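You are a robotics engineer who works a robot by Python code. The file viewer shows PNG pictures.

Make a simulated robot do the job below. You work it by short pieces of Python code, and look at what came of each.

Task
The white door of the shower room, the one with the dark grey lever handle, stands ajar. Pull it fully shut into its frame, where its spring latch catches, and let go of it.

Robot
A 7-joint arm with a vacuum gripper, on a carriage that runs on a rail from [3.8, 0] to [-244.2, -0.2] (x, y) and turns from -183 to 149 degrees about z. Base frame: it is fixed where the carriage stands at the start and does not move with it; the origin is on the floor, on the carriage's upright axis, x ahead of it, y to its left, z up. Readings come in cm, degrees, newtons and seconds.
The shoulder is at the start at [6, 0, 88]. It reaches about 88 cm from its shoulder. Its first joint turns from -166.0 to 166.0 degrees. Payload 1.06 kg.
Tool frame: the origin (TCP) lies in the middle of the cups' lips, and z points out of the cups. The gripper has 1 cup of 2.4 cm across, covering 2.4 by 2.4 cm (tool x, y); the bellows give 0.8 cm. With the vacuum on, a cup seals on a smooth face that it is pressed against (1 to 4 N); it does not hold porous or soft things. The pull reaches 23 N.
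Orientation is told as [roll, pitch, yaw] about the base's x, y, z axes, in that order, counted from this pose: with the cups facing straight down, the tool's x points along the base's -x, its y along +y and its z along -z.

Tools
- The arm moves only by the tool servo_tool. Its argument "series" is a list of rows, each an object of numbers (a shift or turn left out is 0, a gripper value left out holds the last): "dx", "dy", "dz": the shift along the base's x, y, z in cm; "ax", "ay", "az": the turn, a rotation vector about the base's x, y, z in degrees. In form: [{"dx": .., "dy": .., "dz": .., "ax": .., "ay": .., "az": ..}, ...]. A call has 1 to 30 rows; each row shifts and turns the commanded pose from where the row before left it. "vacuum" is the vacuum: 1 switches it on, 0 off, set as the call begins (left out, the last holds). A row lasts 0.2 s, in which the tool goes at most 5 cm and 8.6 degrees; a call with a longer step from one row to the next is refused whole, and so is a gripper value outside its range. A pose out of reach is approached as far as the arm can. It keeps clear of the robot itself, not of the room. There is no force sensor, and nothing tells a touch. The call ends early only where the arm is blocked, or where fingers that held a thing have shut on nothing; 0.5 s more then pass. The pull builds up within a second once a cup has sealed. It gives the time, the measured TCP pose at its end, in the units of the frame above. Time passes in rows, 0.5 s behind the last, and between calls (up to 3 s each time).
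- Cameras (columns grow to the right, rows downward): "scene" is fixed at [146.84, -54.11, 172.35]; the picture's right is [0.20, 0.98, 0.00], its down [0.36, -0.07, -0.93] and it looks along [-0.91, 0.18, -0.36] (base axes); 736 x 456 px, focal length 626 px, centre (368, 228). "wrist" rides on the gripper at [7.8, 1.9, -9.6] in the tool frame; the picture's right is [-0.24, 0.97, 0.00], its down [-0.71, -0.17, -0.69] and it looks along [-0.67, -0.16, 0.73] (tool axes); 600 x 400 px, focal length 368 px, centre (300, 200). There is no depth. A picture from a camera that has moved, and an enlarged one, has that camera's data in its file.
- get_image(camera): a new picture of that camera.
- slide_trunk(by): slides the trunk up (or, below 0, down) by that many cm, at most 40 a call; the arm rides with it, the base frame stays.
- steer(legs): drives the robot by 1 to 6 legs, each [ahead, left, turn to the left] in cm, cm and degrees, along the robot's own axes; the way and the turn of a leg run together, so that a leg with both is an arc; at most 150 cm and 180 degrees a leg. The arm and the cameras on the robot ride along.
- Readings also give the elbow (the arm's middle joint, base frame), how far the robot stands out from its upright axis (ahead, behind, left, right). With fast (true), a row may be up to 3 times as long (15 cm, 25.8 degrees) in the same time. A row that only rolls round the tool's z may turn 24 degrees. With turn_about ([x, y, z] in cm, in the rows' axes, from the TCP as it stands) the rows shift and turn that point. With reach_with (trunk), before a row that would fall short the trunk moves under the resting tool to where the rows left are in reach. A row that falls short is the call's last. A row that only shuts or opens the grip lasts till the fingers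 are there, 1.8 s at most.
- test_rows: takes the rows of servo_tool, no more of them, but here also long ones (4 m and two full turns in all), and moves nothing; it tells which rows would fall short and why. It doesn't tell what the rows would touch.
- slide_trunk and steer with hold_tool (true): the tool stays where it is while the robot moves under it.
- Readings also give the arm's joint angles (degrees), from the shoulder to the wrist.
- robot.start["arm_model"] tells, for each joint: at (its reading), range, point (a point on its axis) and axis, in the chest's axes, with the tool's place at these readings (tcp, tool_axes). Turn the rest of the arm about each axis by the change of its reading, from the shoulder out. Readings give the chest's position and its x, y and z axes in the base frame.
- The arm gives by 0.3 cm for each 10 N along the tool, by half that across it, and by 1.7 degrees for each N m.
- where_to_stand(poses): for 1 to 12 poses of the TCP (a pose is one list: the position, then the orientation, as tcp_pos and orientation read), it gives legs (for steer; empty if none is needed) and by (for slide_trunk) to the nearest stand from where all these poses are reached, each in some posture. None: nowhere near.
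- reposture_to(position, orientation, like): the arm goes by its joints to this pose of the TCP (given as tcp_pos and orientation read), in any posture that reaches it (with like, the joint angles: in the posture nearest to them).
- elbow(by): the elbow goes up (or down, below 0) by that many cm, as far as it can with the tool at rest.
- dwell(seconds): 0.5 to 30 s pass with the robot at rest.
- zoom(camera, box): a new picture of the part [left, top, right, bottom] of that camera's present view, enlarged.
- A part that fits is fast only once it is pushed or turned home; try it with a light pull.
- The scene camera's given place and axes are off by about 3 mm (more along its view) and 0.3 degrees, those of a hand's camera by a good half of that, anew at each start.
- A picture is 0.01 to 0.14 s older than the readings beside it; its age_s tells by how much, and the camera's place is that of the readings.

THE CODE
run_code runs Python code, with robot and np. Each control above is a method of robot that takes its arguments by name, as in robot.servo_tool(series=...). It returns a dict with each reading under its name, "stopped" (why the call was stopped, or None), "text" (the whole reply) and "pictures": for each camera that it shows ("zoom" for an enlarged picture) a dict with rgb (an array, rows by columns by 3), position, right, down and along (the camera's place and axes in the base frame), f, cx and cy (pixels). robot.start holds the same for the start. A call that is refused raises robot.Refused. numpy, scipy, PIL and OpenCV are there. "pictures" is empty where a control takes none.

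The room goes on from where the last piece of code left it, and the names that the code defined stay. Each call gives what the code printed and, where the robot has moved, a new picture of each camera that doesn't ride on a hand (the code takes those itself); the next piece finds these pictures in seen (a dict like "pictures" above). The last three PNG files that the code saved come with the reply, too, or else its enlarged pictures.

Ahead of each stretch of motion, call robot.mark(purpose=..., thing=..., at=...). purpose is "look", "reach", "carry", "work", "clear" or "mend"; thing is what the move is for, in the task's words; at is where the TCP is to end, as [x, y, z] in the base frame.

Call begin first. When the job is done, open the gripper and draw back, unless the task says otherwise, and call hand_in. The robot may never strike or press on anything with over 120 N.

Request:
begin()

```text
The code runs in /workdir/runs/start0.
t: 0.0
tcp_pos: [10.77, -38.36, 99.95]
orientation: [0.0, -0.1, -0.1]
joint angles: [71.4, 0.2, -11.6, 98.0, 0.0, 81.8, -83.0]
elbow: [6.54, -3.97, 120.99]
trunk travel left (down, up): [-28.7, 30.3]
robot x, y, heading: [-0.32, -0.37, 0.2]
stands out: [24.8, 265.2, 22.7, 42.7]
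chest position: [-0.04, -0.06, 87.87]
chest axes: [[1.0, 0.0, 0.0], [0.0, 1.0, 0.0], [0.0, 0.0, 1.0]]
at 0 s; pictures: scene
```

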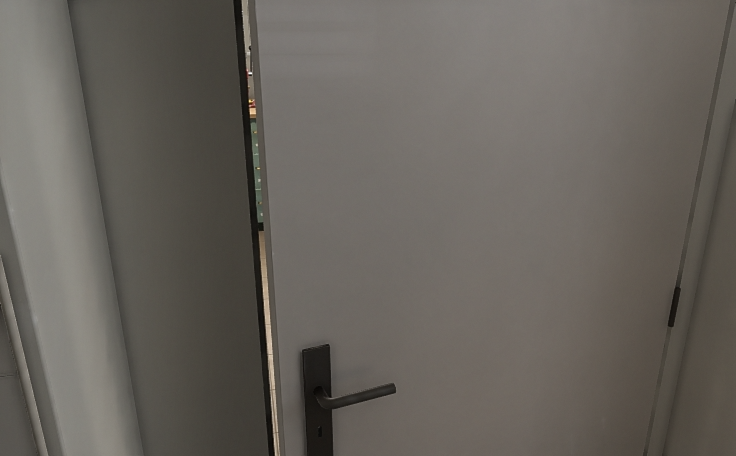

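```python
import json
from PIL import Image
for k,v in robot.start.items():
    if k!='pictures': print(k, v)
r=robot.get_image(camera='wrist')
print(r['text'])
w0=r['pictures']['wrist']
print({k:v for k,v in w0.items() if k!='rgb'})
Image.fromarray(w0['rgb']).save('w0.png')
s0=robot.start['pictures']['scene']
print({k:v for k,v in s0.items() if k!='rgb'})
Image.fromarray(s0['rgb']).resize((1472,912),Image.LANCZOS).save('s0.png')
```

```text
stopped None
text t: 0.0
tcp_pos: [10.77, -38.36, 99.95]
orientation: [0.0, -0.1, -0.1]
joint angles: [71.4, 0.2, -11.6, 98.0, 0.0, 81.8, -83.0]
elbow: [6.54, -3.97, 120.99]
trunk travel left (down, up): [-28.7, 30.3]
robot x, y, heading: [-0.32, -0.37, 0.2]
stands out: [24.8, 265.2, 22.7, 42.7]
chest position: [-0.04, -0.06, 87.87]
chest axes: [[1.0, 0.0, 0.0], [0.0, 1.0, 0.0], [0.0, 0.0, 1.0]]
t 0.0
tcp_pos [10.77, -38.36, 99.95]
orientation [0.0, -0.1, -0.1]
joint angles [71.4, 0.2, -11.6, 98.0, 0.0, 81.8, -83.0]
elbow [6.54, -3.97, 120.99]
trunk travel left (down, up) [-28.7, 30.3]
robot x, y, heading [-0.32, -0.37, 0.2]
stands out [24.8, 265.2, 22.7, 42.7]
chest position [-0.04, -0.06, 87.87]
chest axes [[1.0, 0.0, 0.0], [0.0, 1.0, 0.0], [0.0, 0.0, 1.0]]
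arm_model {'at': [71.36, 0.15, -11.62, 98.03, 0.03, 81.82, -82.99], 'range': [[-164.0, 164.0], [-84.0, 118.0], [-147.0, 147.0], [2.0, 147.0], [-164.0, 164.0], [-115.0, 115.0], [-172.0, 172.0]], 'point': [[6.0, 0.0, -16.37], [6.0, 0.0, 0.0], [6.01, -0.03, 9.94], [6.48, -3.76, 33.13], [7.89, -15.21, 35.2], [10.75, -38.43, 31.84], [10.75, -38.43, 24.84]], 'axis': [[0.0, 0.0, -1.0], [0.9475, 0.3196, 0.0], [0.0009, -0.0026, 1.0], [0.9925, 0.1223, -0.0005], [0.1209, -0.9824, -0.1423], [0.9925, 0.1222, 0.0], [0.0, 0.0, -1.0]], 'slides': [False, False, False, False, False, False, False], 'tcp': [10.75, -38.43, 12.04], 'tool_axes': [[-1.0, -0.0001, 0.0], [-0.0001, 1.0, 0.0], [0.0, 0.0, -1.0]]}
taken
{'position': array([  2.82, -36.66, 109.58]), 'right': array([ 0.2348,  0.9721, -0.0012]), 'down': array([ 0.7078, -0.1702,  0.6855]), 'along': array([ 0.6662, -0.1618, -0.728 ]), 'f': 368.2, 'cx': 300.0, 'cy': 200.0, 'age_s': 0.026}
{'position': array([146.84, -54.11, 172.35]), 'right': array([0.1973, 0.9803, 0.    ]), 'down': array([ 0.3571, -0.0719, -0.9313]), 'along': array([-0.913 ,  0.1837, -0.3643]), 'f': 626.4, 'cx': 368.0, 'cy': 228.0, 'age_s': 0.086}
at 0 s; pictures: w0.png, s0.png
```

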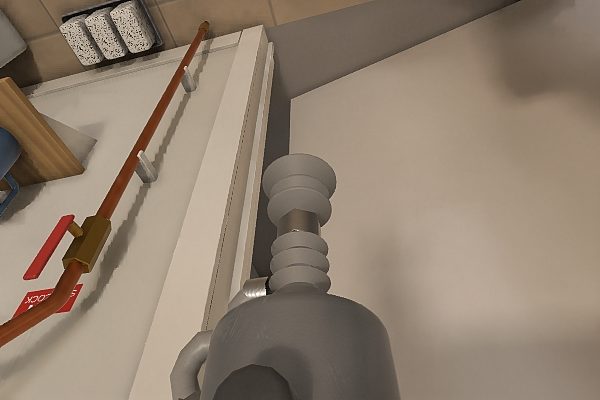

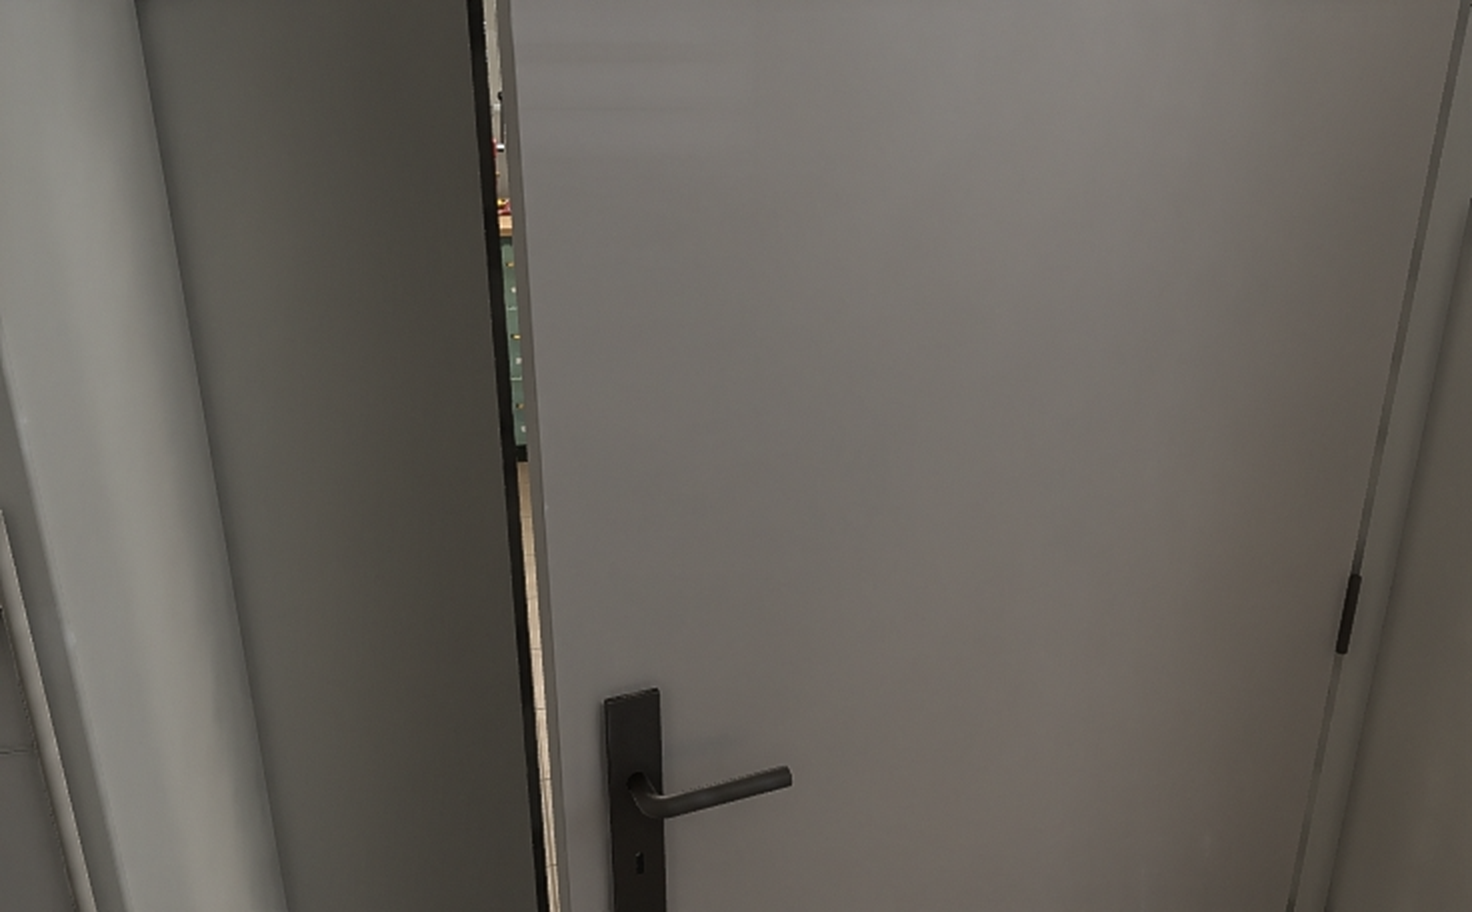

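```python
def ray(p,u,v):
    d=p['along']+p['right']*(u-p['cx'])/p['f']+p['down']*(v-p['cy'])/p['f']
    return np.array(p['position']),d/np.linalg.norm(d)
def hit(p,u,v,axis,val):
    o,d=ray(p,u,v); t=(val-o[axis])/d[axis]; return o+t*d
def proj(p,X):
    q=np.array(X)-p['position']; z=q@p['along']
    return np.array([p['cx']+p['f']*(q@p['right'])/z,p['cy']+p['f']*(q@p['down'])/z])
for n,uv in dict(doorcorner=(291,98),door2=(400,50),door3=(512,1),frame=(265,26),frame2=(243,31),wall=(25,88),thr=(275,25),thr2=(365,1),jamb=(273,42)).items():
    print(n,hit(w0,*uv,2,0).round(1),hit(w0,*uv,2,1).round(1))
z=robot.zoom(camera='wrist',box=[200,0,400,133])['pictures']['zoom']; Image.fromarray(z['rgb']).save('z1.png'); z1=z
z=robot.zoom(camera='wrist',box=[150,200,350,400])['pictures']['zoom']; Image.fromarray(z['rgb']).save('z2.png'); z2=z
z=robot.zoom(camera='scene',box=[230,320,430,456])['pictures']['zoom']; Image.fromarray(z['rgb']).save('z3.png'); z3=z
print({k:v for k,v in z1.items() if k!='rgb'},z1['rgb'].shape)
```

```text
doorcorner [ 58.3 -53.2   0. ] [ 57.8 -53.    1. ]
door2 [ 50.8 -18.    0. ] [ 50.4 -18.2   1. ]
door3 [44.6 12.2  0. ] [44.2 11.7  1. ]
frame [ 35.1 -54.8   0. ] [ 34.8 -54.6   1. ]
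frame2 [ 34.9 -61.3   0. ] [ 34.6 -61.1   1. ]
wall [  35.1 -134.6    0. ] [  34.8 -133.7    1. ]
thr [ 35.5 -51.9   0. ] [ 35.2 -51.8   1. ]
thr2 [ 35.2 -26.5   0. ] [ 34.9 -26.6   1. ]
jamb [ 39.8 -53.8   0. ] [ 39.5 -53.7   1. ]
{'position': array([  2.82, -36.66, 109.58]), 'right': array([ 0.2348,  0.9721, -0.0012]), 'down': array([ 0.7078, -0.1702,  0.6855]), 'along': array([ 0.6662, -0.1618, -0.728 ]), 'f': 1104.7, 'cx': 300.0, 'cy': 600.0, 'age_s': 0.026} (400, 600, 3)
at 0 s; pictures: z1.png, z2.png, z3.png
```

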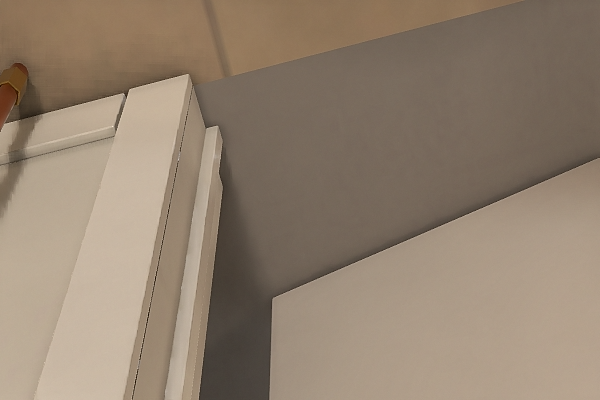

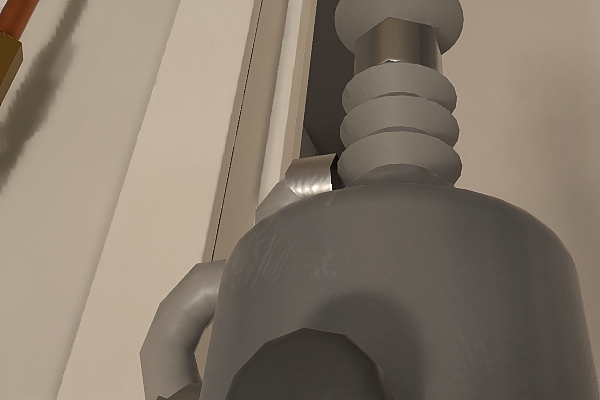

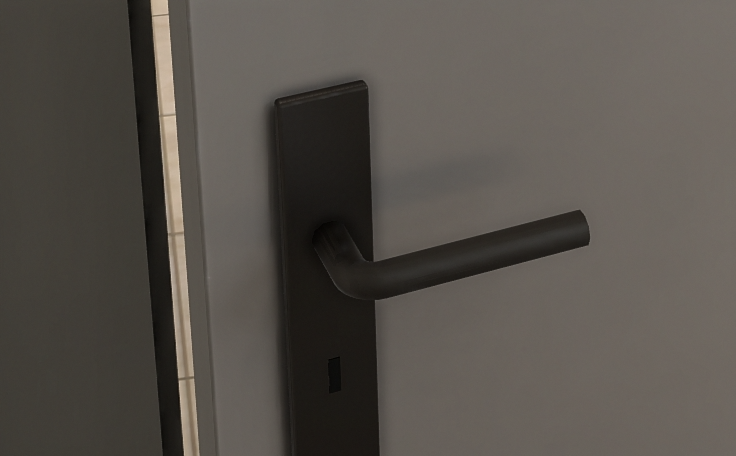

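```python
za=robot.zoom(camera='scene',box=[190,0,350,100])['pictures']['zoom']; Image.fromarray(za['rgb']).save('za.png')
zb=robot.zoom(camera='scene',box=[590,260,736,350])['pictures']['zoom']; Image.fromarray(np.clip(zb['rgb']*1.8,0,255).astype('uint8')).save('zb.png')
zc=robot.zoom(camera='wrist',box=[400,0,600,133])['pictures']['zoom']; Image.fromarray(zc['rgb']).save('zc.png')
for n,uv in dict(doorcorner=(272,297),d2=(599,158),cas=(189,74),stop1=(206,128),stop2=(218,125)).items():
    print(n,hit(z1,*uv,2,0).round(1),hit(z1,*uv,2,1).round(1))
for x in (40,42,44,46,48): print('hinge',hit(s0,675,307,0,x).round(1))
for x in (56,58,60,62,64): print('edge near',hit(z3,183,228,0,x).round(1),'far',hit(z3,203,228,0,x).round(1),'spindle',hit(z3,330,240,0,x).round(1),'plate top',hit(z3,322,92,0,x).round(1))
for x in (62,64,66): print('tip',hit(z3,585,228,0,x).round(1))
```

```text
doorcorner [ 58.6 -53.4   0. ] [ 58.1 -53.2   1. ]
d2 [ 51.6 -18.1   0. ] [ 51.2 -18.3   1. ]
cas [ 34.6 -55.2   0. ] [ 34.3 -55.    1. ]
stop1 [ 39.7 -55.1   0. ] [ 39.4 -54.9   1. ]
stop2 [ 39.7 -53.9   0. ] [ 39.4 -53.7   1. ]
hinge [ 40.   36.6 105.6]
hinge [ 42.   34.9 106.9]
hinge [ 44.   33.2 108.1]
hinge [ 46.   31.5 109.4]
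hinge [ 48.   29.8 110.6]
edge near [ 56.  -52.  108.1] far [ 56.  -51.  107.9] spindle [ 56.  -44.6 106.3] plate top [ 56.  -44.7 115.2]
edge near [ 58.  -52.1 109.5] far [ 58.  -51.1 109.4] spindle [ 58.  -44.8 107.7] plate top [ 58.  -44.9 116.5]
edge near [ 60.  -52.1 110.9] far [ 60.  -51.2 110.8] spindle [ 60.  -45.  109.2] plate top [ 60.  -45.1 117.7]
edge near [ 62.  -52.2 112.3] far [ 62.  -51.2 112.2] spindle [ 62.  -45.2 110.6] plate top [ 62.  -45.3 119. ]
edge near [ 64.  -52.2 113.7] far [ 64.  -51.3 113.6] spindle [ 64.  -45.4 112.1] plate top [ 64.  -45.5 120.2]
tip [ 62.  -32.5 109.5]
tip [ 64. -33. 111.]
tip [ 66.  -33.5 112.5]
at 0 s; pictures: za.png, zb.png, zc.png
```

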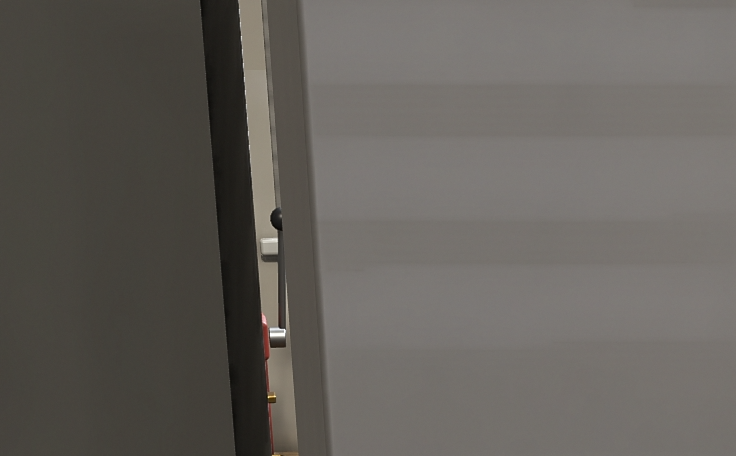

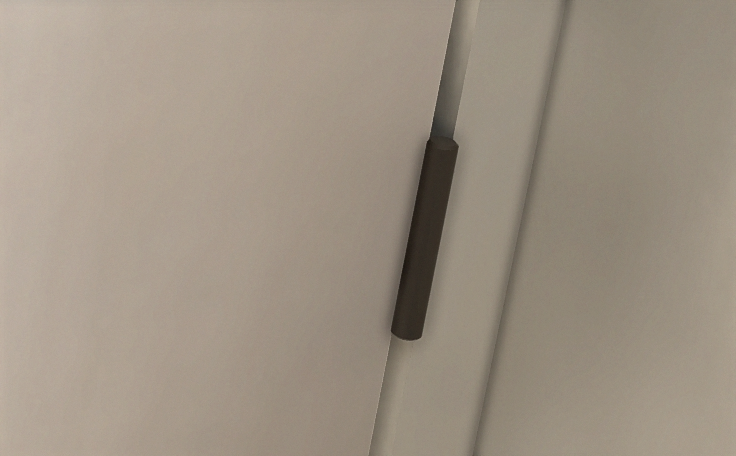

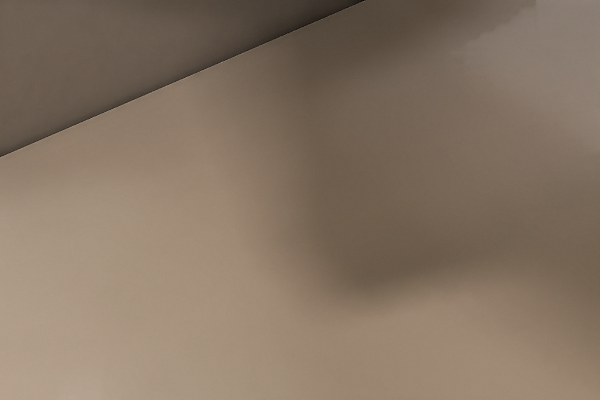

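```python
from scipy.spatial.transform import Rotation as Rot
from scipy.ndimage import gaussian_filter
def gray(p): return gaussian_filter(p['rgb'].astype(float).mean(2),0.8)
def edge_v(p,a,b,n=30,w=5,sign=1):
    g=gray(p); out=[]
    for t in np.linspace(0,1,n):
        u=int(round(a[0]+t*(b[0]-a[0]))); v=int(round(a[1]+t*(b[1]-a[1])))
        c=np.gradient(g[:,u])*sign; lo=max(1,v-w); i=lo+np.argmax(c[lo:v+w+1])
        out.append((u+0.5,i+0.5+0.5*(c[i-1]-c[i+1])/(c[i-1]-2*c[i]+c[i+1])))
    return out
for zb_ in (0.5,1.0):
    P=np.array([hit(z1,*q,2,zb_) for q in edge_v(z1,(280,294),(595,160))]+[hit(zc,*q,2,zb_) for q in edge_v(zc,(4,155),(345,9))])
    k=np.polyfit(P[:,1],P[:,0],1); print(zb_,k,np.degrees(np.arctan(-k[0])),np.std(P[:,0]-np.polyval(k,P[:,1])),'x at y=-41',np.polyval(k,-41))
R0=np.diag([-1.,1,-1])
def Rof(o): return Rot.from_euler('xyz',o,degrees=True)
def rows_between(p0,r0,p1,r1,n):
    s=np.linspace(0,1,n+1); s=s*s*(3-2*s)
    rv=(r1*r0.inv()).as_rotvec(degrees=True); d=np.array(p1)-np.array(p0)
    return [dict(zip(('dx','dy','dz','ax','ay','az'),map(float,np.r_[d*q,rv*q]))) for q in np.diff(s)]
th=11.5
nrm=np.array([np.cos(np.radians(th)),np.sin(np.radians(th)),0])
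C=np.array([55.6,-41,96.])
pre=C-6*nrm
Rpre=Rof([0,-90,th])
p_cmd=np.array(robot.start['tcp_pos']); r_cmd=Rof(robot.start['orientation'])
rows=rows_between(p_cmd,r_cmd,pre,Rpre,17)
print(pre,max(np.linalg.norm([r['ax'],r['ay'],r['az']]) for r in rows))
print(robot.test_rows(series=rows)['text'])
```

```text
0.5 [-0.20224381 47.69297429] 11.433495015481004 0.006528496894737816 x at y=-41 55.98497039594057
1.0 [-0.20224381 47.45330051] 11.433495015481032 0.006498571624776003 x at y=-41 55.74529661398266
[ 49.72045177 -42.19620761  96.        ] 7.974863484735107
every row is in reach
at 0 s; pictures: scene
```

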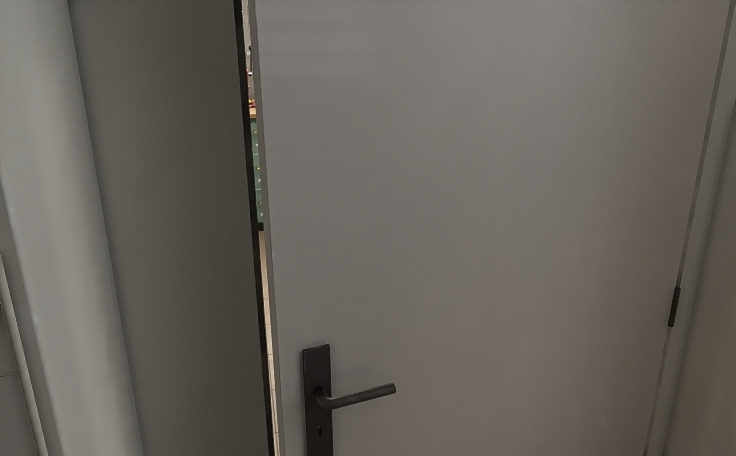

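```python
robot.mark(purpose='reach',thing='white door of the shower room',at=[float(x) for x in pre])
r=robot.servo_tool(series=rows); print(r['text'])
p_cmd=pre.copy(); r_cmd=Rpre
w1=robot.get_image(camera='wrist')['pictures']['wrist']; Image.fromarray(w1['rgb']).resize((1200,800),Image.LANCZOS).save('w1.png')
print({k:v for k,v in w1.items() if k!='rgb'})
```

```text
t: 3.9
tcp_pos: [49.66, -42.14, 96.09]
orientation: [4.9, -89.7, 6.5]
joint angles: [69.1, 34.4, 9.2, 91.3, 95.8, 73.0, -127.0]
elbow: [14.1, -20.1, 113.15]
joints allow a turn about the tool's z of: [300.0, -40.0]
trunk travel left (down, up): [-28.7, 30.3]
robot x, y, heading: [-0.32, -0.37, 0.2]
stands out: [49.9, 265.2, 22.7, 52.1]
chest position: [-0.04, -0.06, 87.88]
chest axes: [[1.0, 0.0, 0.0], [0.0, 1.0, -0.0001], [0.0, 0.0001, 1.0]]
{'position': array([ 39.68, -42.43,  88.38]), 'right': array([-0.191 ,  0.9525,  0.2375]), 'down': array([-0.6337, -0.3045,  0.7112]), 'along': array([ 0.7496, -0.0147,  0.6617]), 'f': 368.2, 'cx': 300.0, 'cy': 200.0, 'age_s': 0.028}
at 4 s; pictures: scene, w1.png
```

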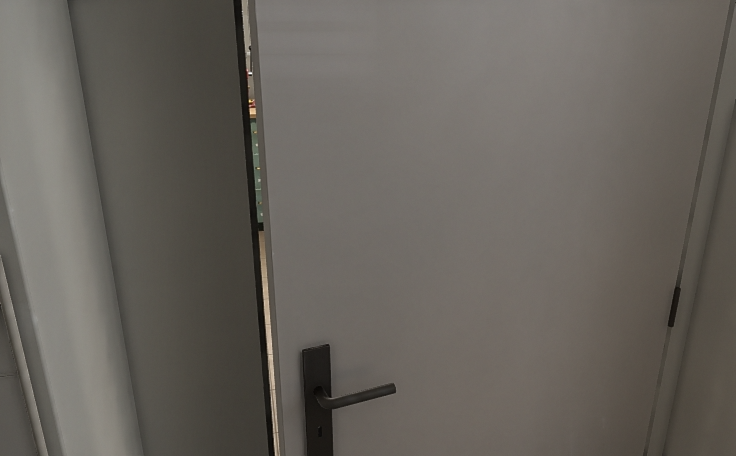

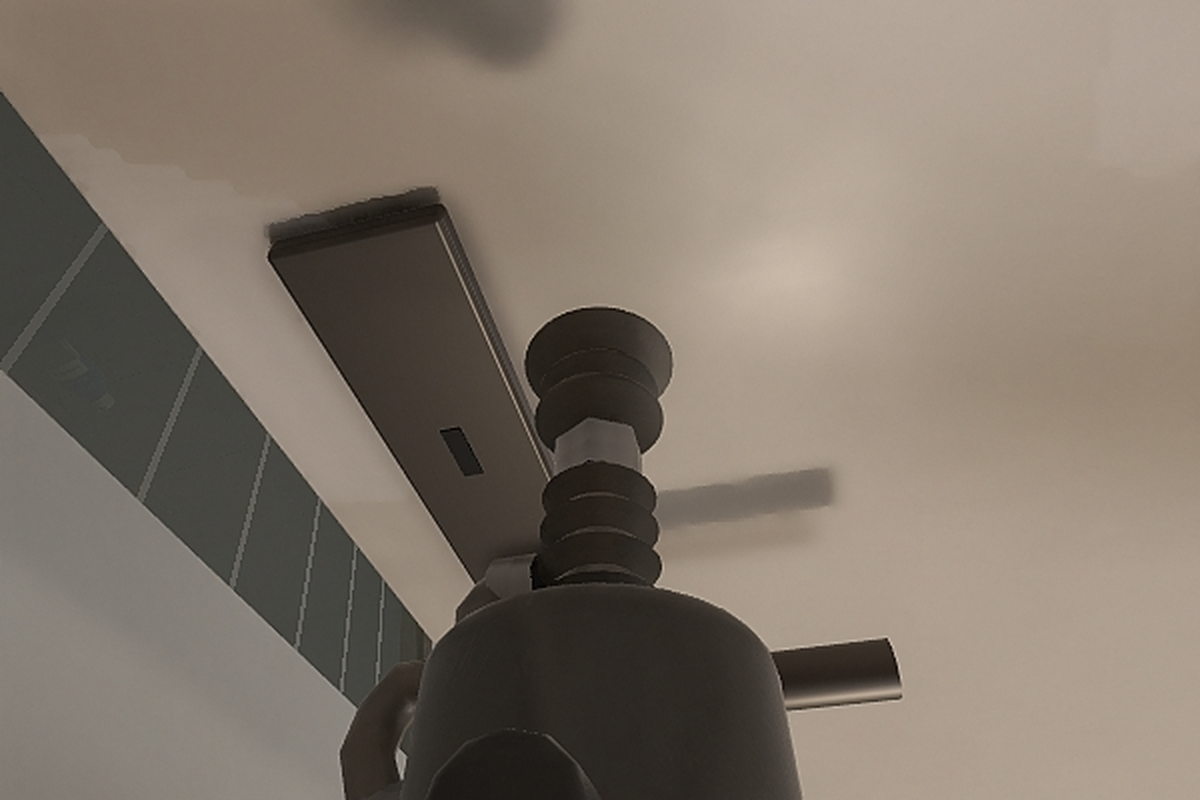

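```python
def edge_h(p,a,b,n=20,w=5,sign=1):
    g=gray(p); out=[]
    for t in np.linspace(0,1,n):
        u=int(round(a[0]+t*(b[0]-a[0]))); v=int(round(a[1]+t*(b[1]-a[1])))
        c=np.gradient(g[v,:])*sign; lo=max(1,u-w); i=lo+np.argmax(c[lo:u+w+1])
        out.append((i+0.5+0.5*(c[i-1]-c[i+1])/(c[i-1]-2*c[i]+c[i+1]),v+0.5))
    return out
def az(p,pts):
    a=[np.degrees(np.arctan2(*ray(p,*q)[1][[1,0]])) for q in pts]; return np.array(a)
a1=az(w1,edge_h(w1,(8,55),(200,301))); print(a1.round(2))
a0=az(z1,edge_h(z1,(272,305),(270,395))); print(a0.round(2))
def inter(pa,aa,pb,ab):
    da=np.array([np.cos(np.radians(aa)),np.sin(np.radians(aa))]); db=np.array([np.cos(np.radians(ab)),np.sin(np.radians(ab))])
    t=np.linalg.solve(np.c_[da,-db],np.array(pb[:2])-np.array(pa[:2])); return np.array(pa[:2])+t[0]*da
print(inter(w1['position'],a1[:10].mean(),w0['position'],a0.mean()))
a2=az(z3,edge_h(z3,(168,10),(199,445),sign=-1)); print(a2.round(2))
print(inter(w1['position'],a1[:10].mean(),s0['position'],a2.mean()))
def hitp(p,u,v,P0,n):
    o,d=ray(p,u,v); return o+d*((np.array(P0)-o)@n)/(d@n)
for x in (55,55.7,56.4):
    P0=np.array([x,-41,96])
    print(x,'plate',hitp(w1,135,121,P0,nrm).round(1),hitp(w1,221,102,P0,nrm).round(1),'key',hitp(w1,231,225.5,P0-0.8*nrm,nrm).round(1),'edge',hitp(w1,100,173,P0,nrm).round(1),'tip',hitp(w1,448,334,P0-5*nrm,nrm).round(1))
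    print('   far key',hitp(z3,335,374,P0+4.8*nrm,nrm).round(1),'tip',hitp(z3,585,228,P0+9*nrm,nrm).round(1),'hinge',hitp(s0,675,307,P0+4.7*nrm,nrm).round(1))
print(proj(w1,C)*2)
```

```text
[-29.46 -29.46 -29.48 -29.48 -29.48 -29.45 -29.47 -29.48 -29.47 -29.51
 -29.48 -29.48 -29.51 -29.49 -29.48 -29.56 -29.49 -29.51 -29.51 -29.49]
[-16.64 -16.64 -16.63 -16.62 -16.62 -16.61 -16.6  -16.6  -16.6  -16.59
 -16.59 -16.59 -16.59 -16.58 -16.57 -16.57 -16.56 -16.56 -16.56 -16.56]
[ 59.19319684 -53.45840798]
[178.7  178.69 178.69 178.69 178.68 178.68 178.68 178.67 178.67 178.66
 178.66 178.66 178.65 178.65 178.64 178.64 178.64 178.63 178.63 178.62]
[ 56.61836629 -52.00317325]
55 plate [ 56.6 -49.   95.4] [ 55.8 -44.7  95.4] key [ 55.4 -47.  102.5] edge [ 57.3 -52.4  97.8] tip [ 49.1 -37.  110. ]
   far key [ 60.7 -45.  101.6] tip [ 62.5 -32.6 109.9] hinge [ 44.8  32.5 108.6]
55.7 plate [ 57.4 -49.3  95.7] [ 56.5 -44.8  95.8] key [ 56.1 -47.2 103.2] edge [ 58.1 -52.9  98.2] tip [ 49.7 -36.6 111.4]
   far key [ 61.4 -45.1 102.2] tip [ 63.2 -32.8 110.4] hinge [ 45.7  31.8 109.2]
56.4 plate [ 58.1 -49.6  96. ] [ 57.2 -45.   96.1] key [ 56.9 -47.4 103.8] edge [ 58.9 -53.3  98.6] tip [ 50.3 -36.2 112.8]
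   far key [ 62.2 -45.2 102.8] tip [ 64. -33. 111.] hinge [ 46.5  31.1 109.7]
[605.69431201 178.29101388]
at 4 s; pictures: none, as the robot has not moved
```

```python
steps=[0.8,1.3,1.2,0.9,0.7,0.6,0.5,0.3]
tgt=p_cmd+nrm*sum(steps)
robot.mark(purpose='reach',thing='white door of the shower room',at=[float(x) for x in tgt])
rows=[dict(dx=float(nrm[0]*s),dy=float(nrm[1]*s)) for s in steps]
try:
    r=robot.servo_tool(series=rows,vacuum=1)
except (robot.Refused,TypeError) as e:
    print('refused',e); rows[0]['vacuum']=1
    r=robot.servo_tool(series=rows)
print(r['text']); p_cmd=tgt; print(p_cmd)
w2=robot.get_image(camera='wrist'); print(w2['text']); w2=w2['pictures']['wrist']; Image.fromarray(w2['rgb']).resize((1200,800),Image.LANCZOS).save('w2.png')
```

```text
t: 5.7
tcp_pos: [55.8, -40.97, 96.01]
orientation: [23.4, -89.8, -12.2]
joint angles: [63.6, 37.9, 11.0, 85.7, 98.0, 66.5, -126.0]
elbow: [16.96, -20.51, 112.06]
joints allow a turn about the tool's z of: [290.0, -40.0]
trunk travel left (down, up): [-28.7, 30.3]
robot x, y, heading: [-0.32, -0.37, 0.2]
stands out: [56.1, 265.2, 22.7, 50.8]
chest position: [-0.05, -0.07, 87.88]
chest axes: [[1.0, -0.0001, 0.0001], [0.0001, 1.0, 0.0001], [-0.0001, -0.0001, 1.0]]
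[ 55.89397741 -40.94018962  96.        ]
taken
at 6 s; pictures: scene, w2.png
```

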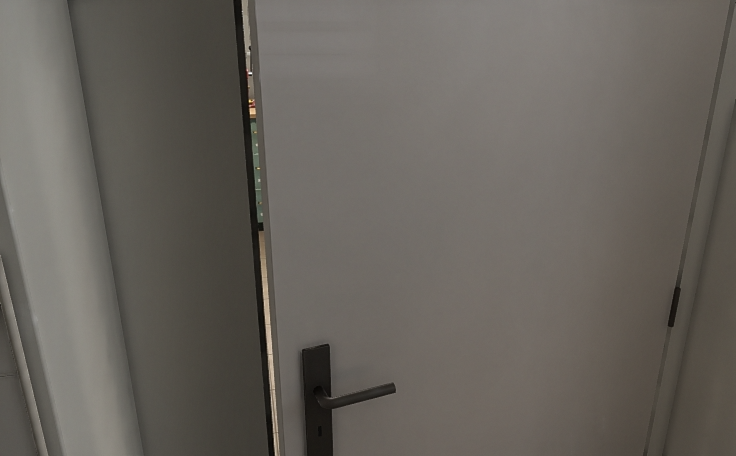

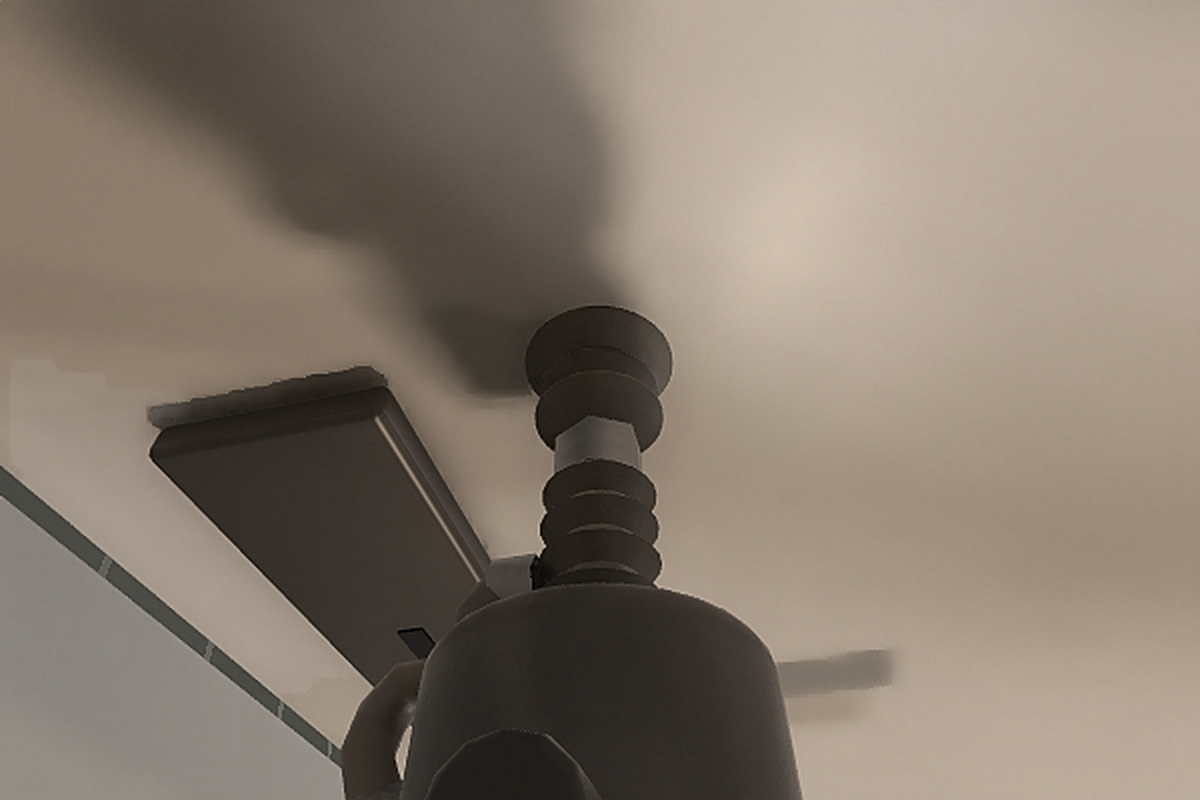

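```python
import cv2
print(r.keys())
def tri(obs):
    A=np.zeros((3,3)); b=np.zeros(3)
    for p,u,v in obs:
        o,d=ray(p,u,v); M=np.eye(3)-np.outer(d,d); A+=M; b+=M@o
    X=np.linalg.solve(A,b); return X,[ (proj(p,X)-[u,v]).round(1) for p,u,v in obs]
tcp=np.array(r['tcp_pos'])
for n,o in dict(baseR=[(w1,221,102),(w2,193.5,193.5)],topL=[(w1,134,129),(w2,75,228)],key=[(w1,220,215.5),(w2,199,315)]).items():
    X,e=tri(o); print(n,X.round(2),e,'ahead of tcp',((X-tcp)@nrm).round(2))
z4=robot.zoom(camera='scene',box=[230,320,430,456])['pictures']['zoom']
def shift(a,b,box):
    l,t,rr,bb=box; T=gray(a)[t:bb,l:rr].astype('float32'); m=cv2.matchTemplate(gray(b).astype('float32'),T,cv2.TM_CCOEFF_NORMED)
    y,x=np.unravel_index(m.argmax(),m.shape)
    f=lambda a,b,c:0.5*(a-c)/(a-2*b+c)
    return x+f(*m[y,x-1:x+2])-l,y+f(*m[y-1:y+2,x])-t,m.max()
print(shift(z3,z4,(260,60,610,330)))
X=hit(z3,330,240,0,61.5); print('px per cm',proj(z3,X+nrm)-proj(z3,X))
z5=robot.zoom(camera='wrist',box=[200,120,400,253])['pictures']['zoom']; Image.fromarray(np.clip(z5['rgb']*1.6,0,255).astype('uint8')).save('z5.png')
```

```text
dict_keys(['stopped', 'text', 't', 'tcp_pos', 'orientation', 'joint angles', 'elbow', "joints allow a turn about the tool's z of", 'trunk travel left (down, up)', 'robot x, y, heading', 'stands out', 'chest position', 'chest axes', 'pictures'])
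baseR [ 56.07 -44.73  95.63] [array([1.5, 0.6]), array([-2.1, -0.6])] ahead of tcp -0.48
topL [ 56.36 -49.11  95.7 ] [array([1.2, 0.7]), array([-1.8, -0.7])] ahead of tcp -1.07
key [ 55.92 -47.35 102.02] [array([1.3, 0.3]), array([-1.7, -0.2])] ahead of tcp -1.16
(np.float64(-0.7582639008760452), np.float64(-1.0378636717796326), np.float32(0.9995604))
px per cm [ 6.65822921 11.60313166]
at 6 s; pictures: z5.png
```

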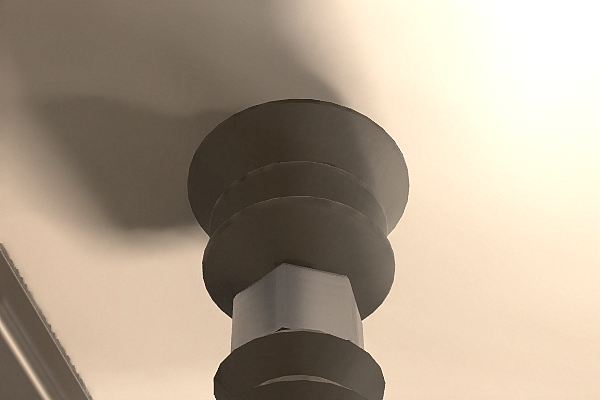

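```python
H=np.array([45.3,32.0,96.])
def arc_rows(p,angs):
    rows=[]; p=np.array(p)
    for a in angs:
        q=H+Rot.from_euler('z',a,degrees=True).apply(p-H)
        rows.append(dict(dx=float(q[0]-p[0]),dy=float(q[1]-p[1]),az=float(a))); p=q
    return rows,p
s=np.linspace(0,1,14); s=s*s*(3-2*s)
rows,pe=arc_rows(p_cmd,-8.5*np.diff(s))
robot.mark(purpose='work',thing='white door of the shower room',at=[float(x) for x in pe])
r=robot.servo_tool(series=rows); print(r['text']); p_cmd=pe; print(p_cmd)
w3=robot.get_image(camera='wrist')['pictures']['wrist']; Image.fromarray(w3['rgb']).resize((1200,800),Image.LANCZOS).save('w3.png')
z6=robot.zoom(camera='scene',box=[200,260,400,384])['pictures']['zoom']; Image.fromarray(np.clip(z6['rgb']*1.6,0,255).astype('uint8')).save('z6.png')
```

```text
t: 8.7
tcp_pos: [44.96, -41.77, 96.08]
orientation: [81.0, -89.9, -78.1]
joint angles: [72.0, 26.7, 7.6, 104.3, 102.2, 71.5, -133.3]
elbow: [11.92, -17.12, 115.81]
joints allow a turn about the tool's z of: [300.0, -40.0]
trunk travel left (down, up): [-28.7, 30.3]
robot x, y, heading: [-0.32, -0.37, 0.2]
stands out: [45.0, 265.2, 22.7, 48.3]
chest position: [-0.05, -0.03, 87.88]
chest axes: [[1.0, 0.0, 0.0001], [0.0, 1.0, -0.0004], [-0.0001, 0.0004, 1.0]]
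[ 44.99636524 -41.70489417  96.        ]
at 9 s; pictures: scene, w3.png, z6.png
```

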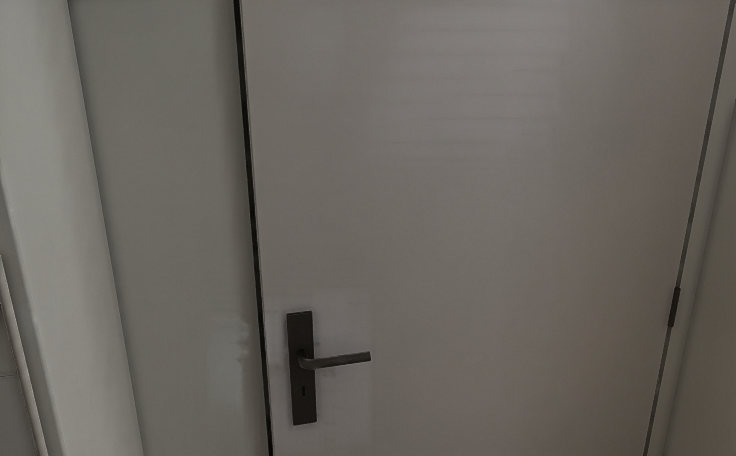

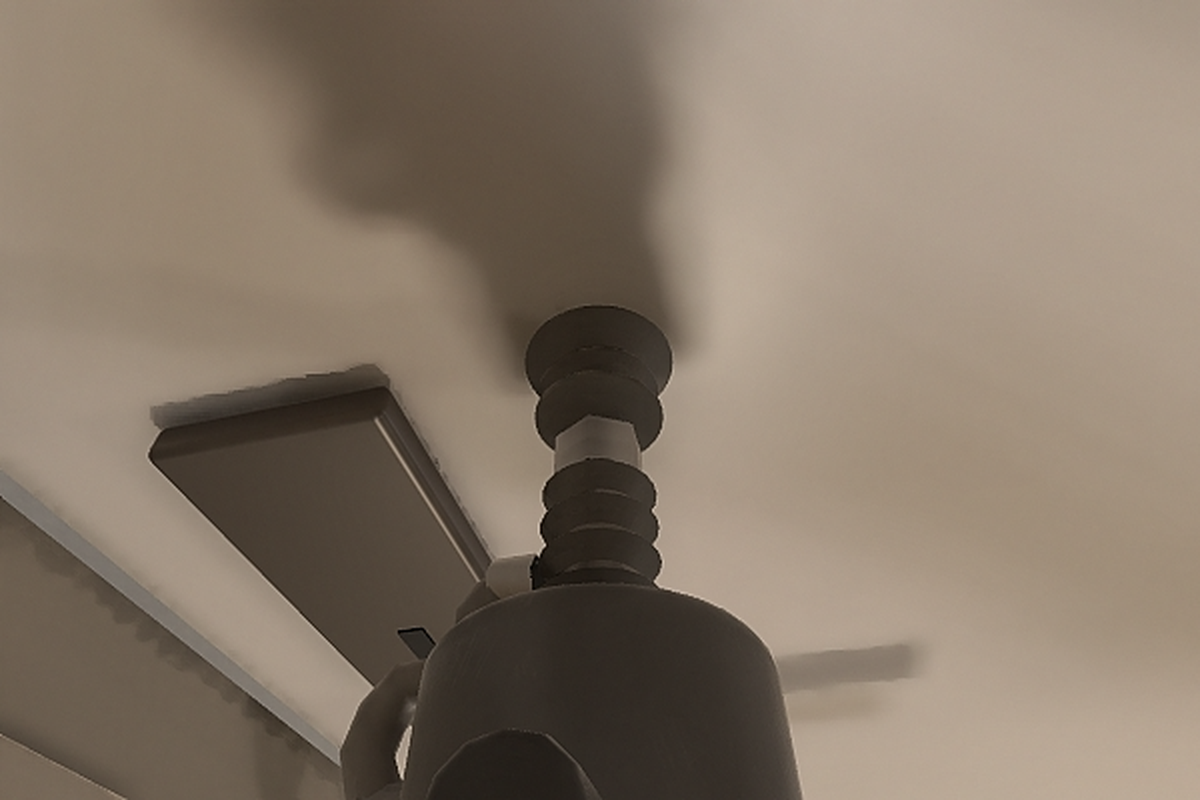

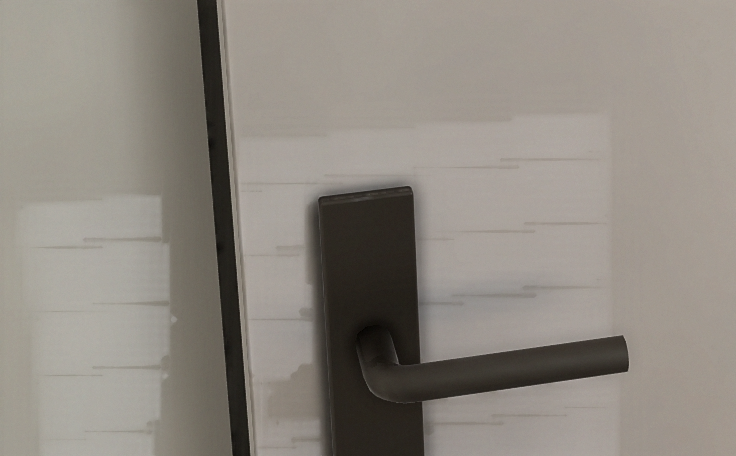

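```python
rows,pe=arc_rows(p_cmd,-np.array([0.25,0.5,0.6,0.6,0.55,0.35,0.15]))
robot.mark(purpose='work',thing='white door of the shower room',at=[float(x) for x in pe])
p3=p_cmd.copy()
r=robot.servo_tool(series=rows); print(r['text']); p_cmd=pe; print(p_cmd)
w4=robot.get_image(camera='wrist')['pictures']['wrist']; Image.fromarray(w4['rgb']).resize((1200,800),Image.LANCZOS).save('w4.png')
z7=robot.zoom(camera='scene',box=[200,260,400,384])['pictures']['zoom']; Image.fromarray(np.clip(z7['rgb']*1.6,0,255).astype('uint8')).save('z7.png')
print(shift(z6,z7,(305,170,430,260)))
X0=hitp(z3,322,92,np.array([55.5,-41,96])+4.7*nrm,nrm)
for a in (0,8.5,8.6,10.5,11,11.5,12): print(a,proj(z6,H+Rot.from_euler('z',-a,degrees=True).apply(X0-H)).round(1))
print('wrist plate shift',shift(w3,w4,(150,180,230,260)))
```

```text
t: 10.5
tcp_pos: [41.83, -41.59, 96.03]
orientation: [130.6, -90.0, -130.3]
joint angles: [74.2, 23.5, 6.1, 109.3, 103.0, 73.2, -135.0]
elbow: [11.42, -16.19, 116.76]
joints allow a turn about the tool's z of: [300.0, -30.0]
trunk travel left (down, up): [-28.7, 30.3]
robot x, y, heading: [-0.31, -0.37, 0.2]
stands out: [41.8, 265.2, 22.7, 47.1]
chest position: [0.07, -0.01, 87.88]
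chest axes: [[1.0, 0.0003, -0.0012], [-0.0003, 1.0, -0.0001], [0.0012, 0.0001, 1.0]]
[ 41.13936525 -41.58799316  96.        ]
(np.float64(-9.259283065795898), np.float64(-33.32071679830551), np.float32(0.9909905))
0 [427.8 321.6]
8.5 [366.9 195.8]
8.6 [366.5 194.4]
10.5 [359.3 168.8]
11 [357.8 162.2]
11.5 [356.4 155.7]
12 [355.1 149.2]
wrist plate shift (np.float64(-2.0266650021076202), np.float64(2.826420158147812), np.float32(0.9910864))
at 11 s; pictures: scene, w4.png, z7.png
```

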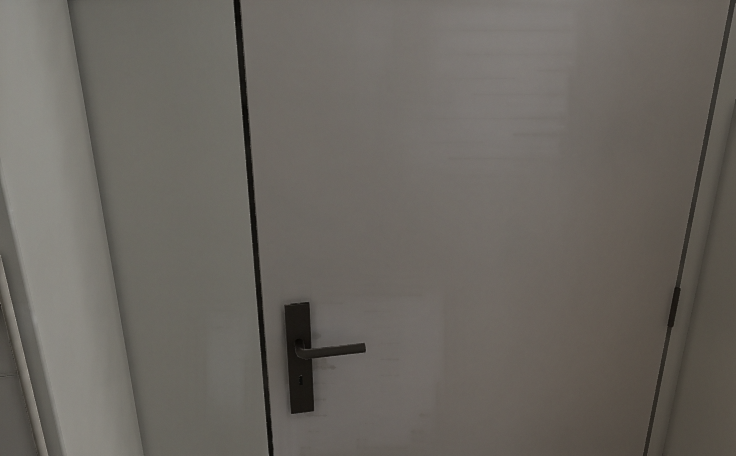

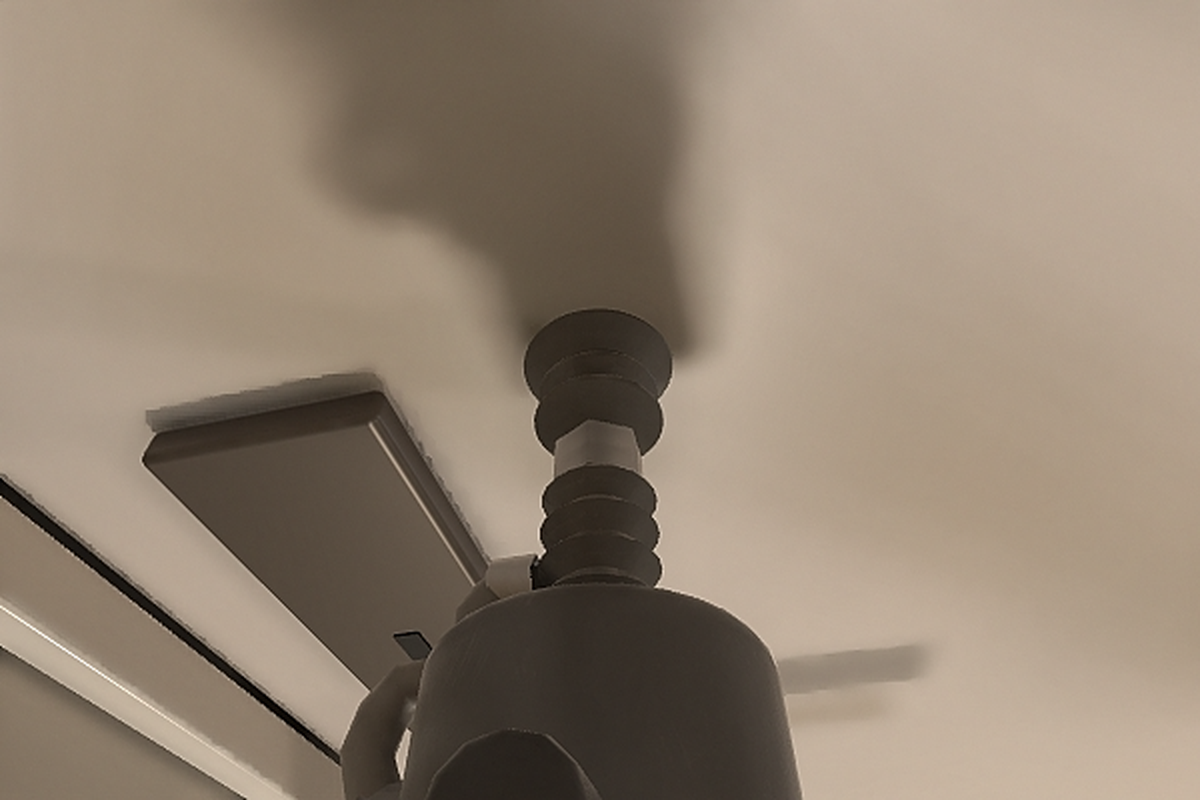

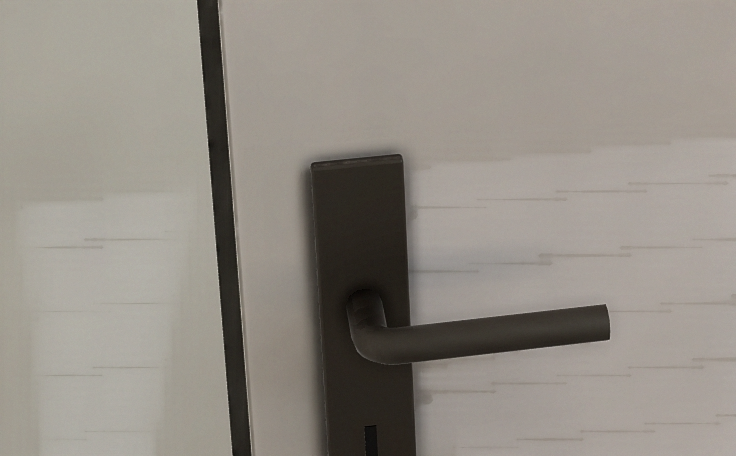

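```python
def sv(p,n,g=1.0,gam=1.0): Image.fromarray(np.clip(255*(p['rgb']/255.*g)**gam,0,255).astype('uint8')).save(n)
z8=robot.zoom(camera='scene',box=[215,310,335,384])['pictures']['zoom']; sv(z8,'z8.png',1.8,0.7)
z9=robot.zoom(camera='wrist',box=[0,230,210,370])['pictures']['zoom']; sv(z9,'z9.png',1.3,0.8)
z10=robot.zoom(camera='scene',box=[590,260,736,350])['pictures']['zoom']; sv(z10,'z10.png',1.8)
print(w4['position'],w3['position'])
for n,uv in dict(doorline=(0,237),black2=(0,247),hl=(0,300),stopbase=(0,323)).items():
    print(n,az(w4,[uv]),hit(w4,*uv,1,-53.2).round(2))
for n,uv in dict(dooredge=(0,234),stoprear=(0,247),stopfront=(0,367)).items():
    print(n,az(w3,[uv]),hit(w3,*uv,1,-53.2).round(2))
# wall direction from the first wrist picture
P=np.array([hit(z1,*q,2,0) for q in edge_v(z1,(240,73),(510,4),sign=-1)]); k=np.polyfit(P[:,1],P[:,0],1); print('threshold',k,np.degrees(np.arctan(-k[0])),np.std(P[:,0]-np.polyval(k,P[:,1])))
```

```text
[ 32.05 -39.81  88.16] [ 35.17 -40.55  88.26]
doorline [-55.46162963] [ 41.27 -53.2   95.74]
black2 [-56.34704536] [ 40.96 -53.2   95.97]
hl [-61.1944002] [ 39.41 -53.2   97.14]
stopbase [-63.37029433] [ 38.76 -53.2   97.63]
dooredge [-52.69436538] [ 44.81 -53.2   95.59]
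stoprear [-53.84469392] [ 44.41 -53.2   95.87]
stopfront [-65.13894251] [ 41.03 -53.2   98.26]
threshold [-1.63677668e-03  3.56182085e+01] 0.09378031192352572 0.0036828635604449385
at 11 s; pictures: z8.png, z9.png, z10.png
```

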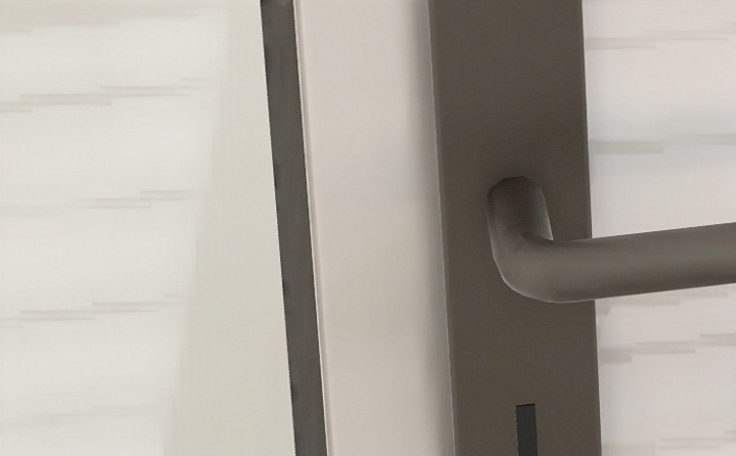

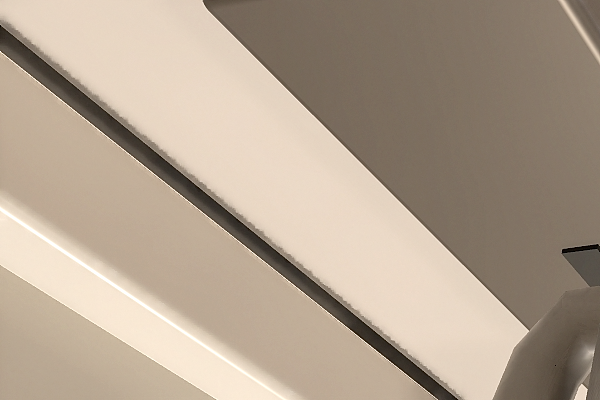

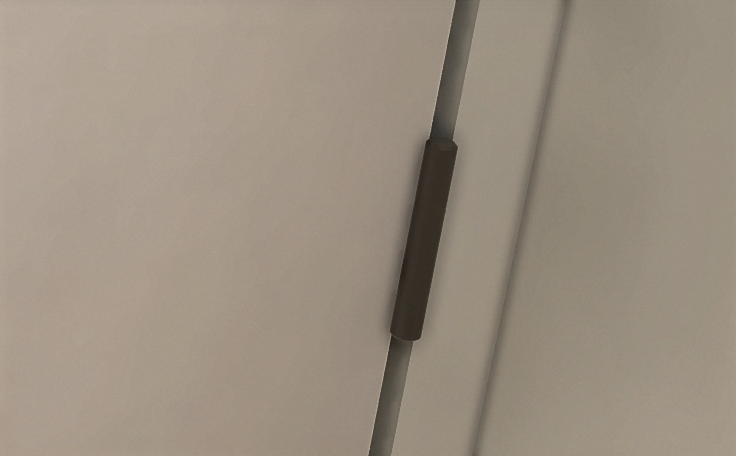

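```python
rows,pe=arc_rows(p_cmd,np.array([0.25,0.35,0.25,0.1]))
robot.mark(purpose='work',thing='white door of the shower room',at=[float(x) for x in pe])
r=robot.servo_tool(series=rows); print(r['text']); p_cmd=pe; print(p_cmd)
w5=robot.get_image(camera='wrist')['pictures']['wrist']; Image.fromarray(w5['rgb']).resize((1200,800),Image.LANCZOS).save('w5.png')
def door_angle():
    z=robot.zoom(camera='scene',box=[200,260,400,384])['pictures']['zoom']
    s=shift(z7,z,(295,140,420,230)); return z,s,'open by %.2f deg more than at first stop'%(s[1]/13.1)
z11,*o=door_angle(); print(o)
z12=robot.zoom(camera='wrist',box=[0,230,210,370])['pictures']['zoom']; sv(z12,'z12.png',1.3,0.8)
print('wrist plate shift',shift(w3,w5,(150,180,230,260)))
```

```text
t: 11.5
tcp_pos: [42.25, -41.57, 95.97]
orientation: [70.8, -90.0, -69.8]
joint angles: [73.7, 24.1, 6.2, 108.4, 102.7, 73.0, -134.7]
elbow: [11.05, -16.03, 116.68]
joints allow a turn about the tool's z of: [300.0, -30.0]
trunk travel left (down, up): [-28.7, 30.3]
robot x, y, heading: [-0.32, -0.37, 0.2]
stands out: [42.3, 265.2, 22.7, 47.3]
chest position: [-0.08, -0.05, 87.96]
chest axes: [[1.0, -0.0001, -0.0001], [0.0001, 1.0, -0.0003], [0.0001, 0.0003, 1.0]]
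[ 42.36001637 -41.64686087  96.        ]
[(np.float64(1.107413962483406), np.float64(4.81288580596447), np.float32(0.99770534)), 'open by 0.37 deg more than at first stop']
wrist plate shift (np.float64(-1.9607410319149494), np.float64(1.0326102450489998), np.float32(0.99446887))
at 12 s; pictures: scene, w5.png, z12.png
```

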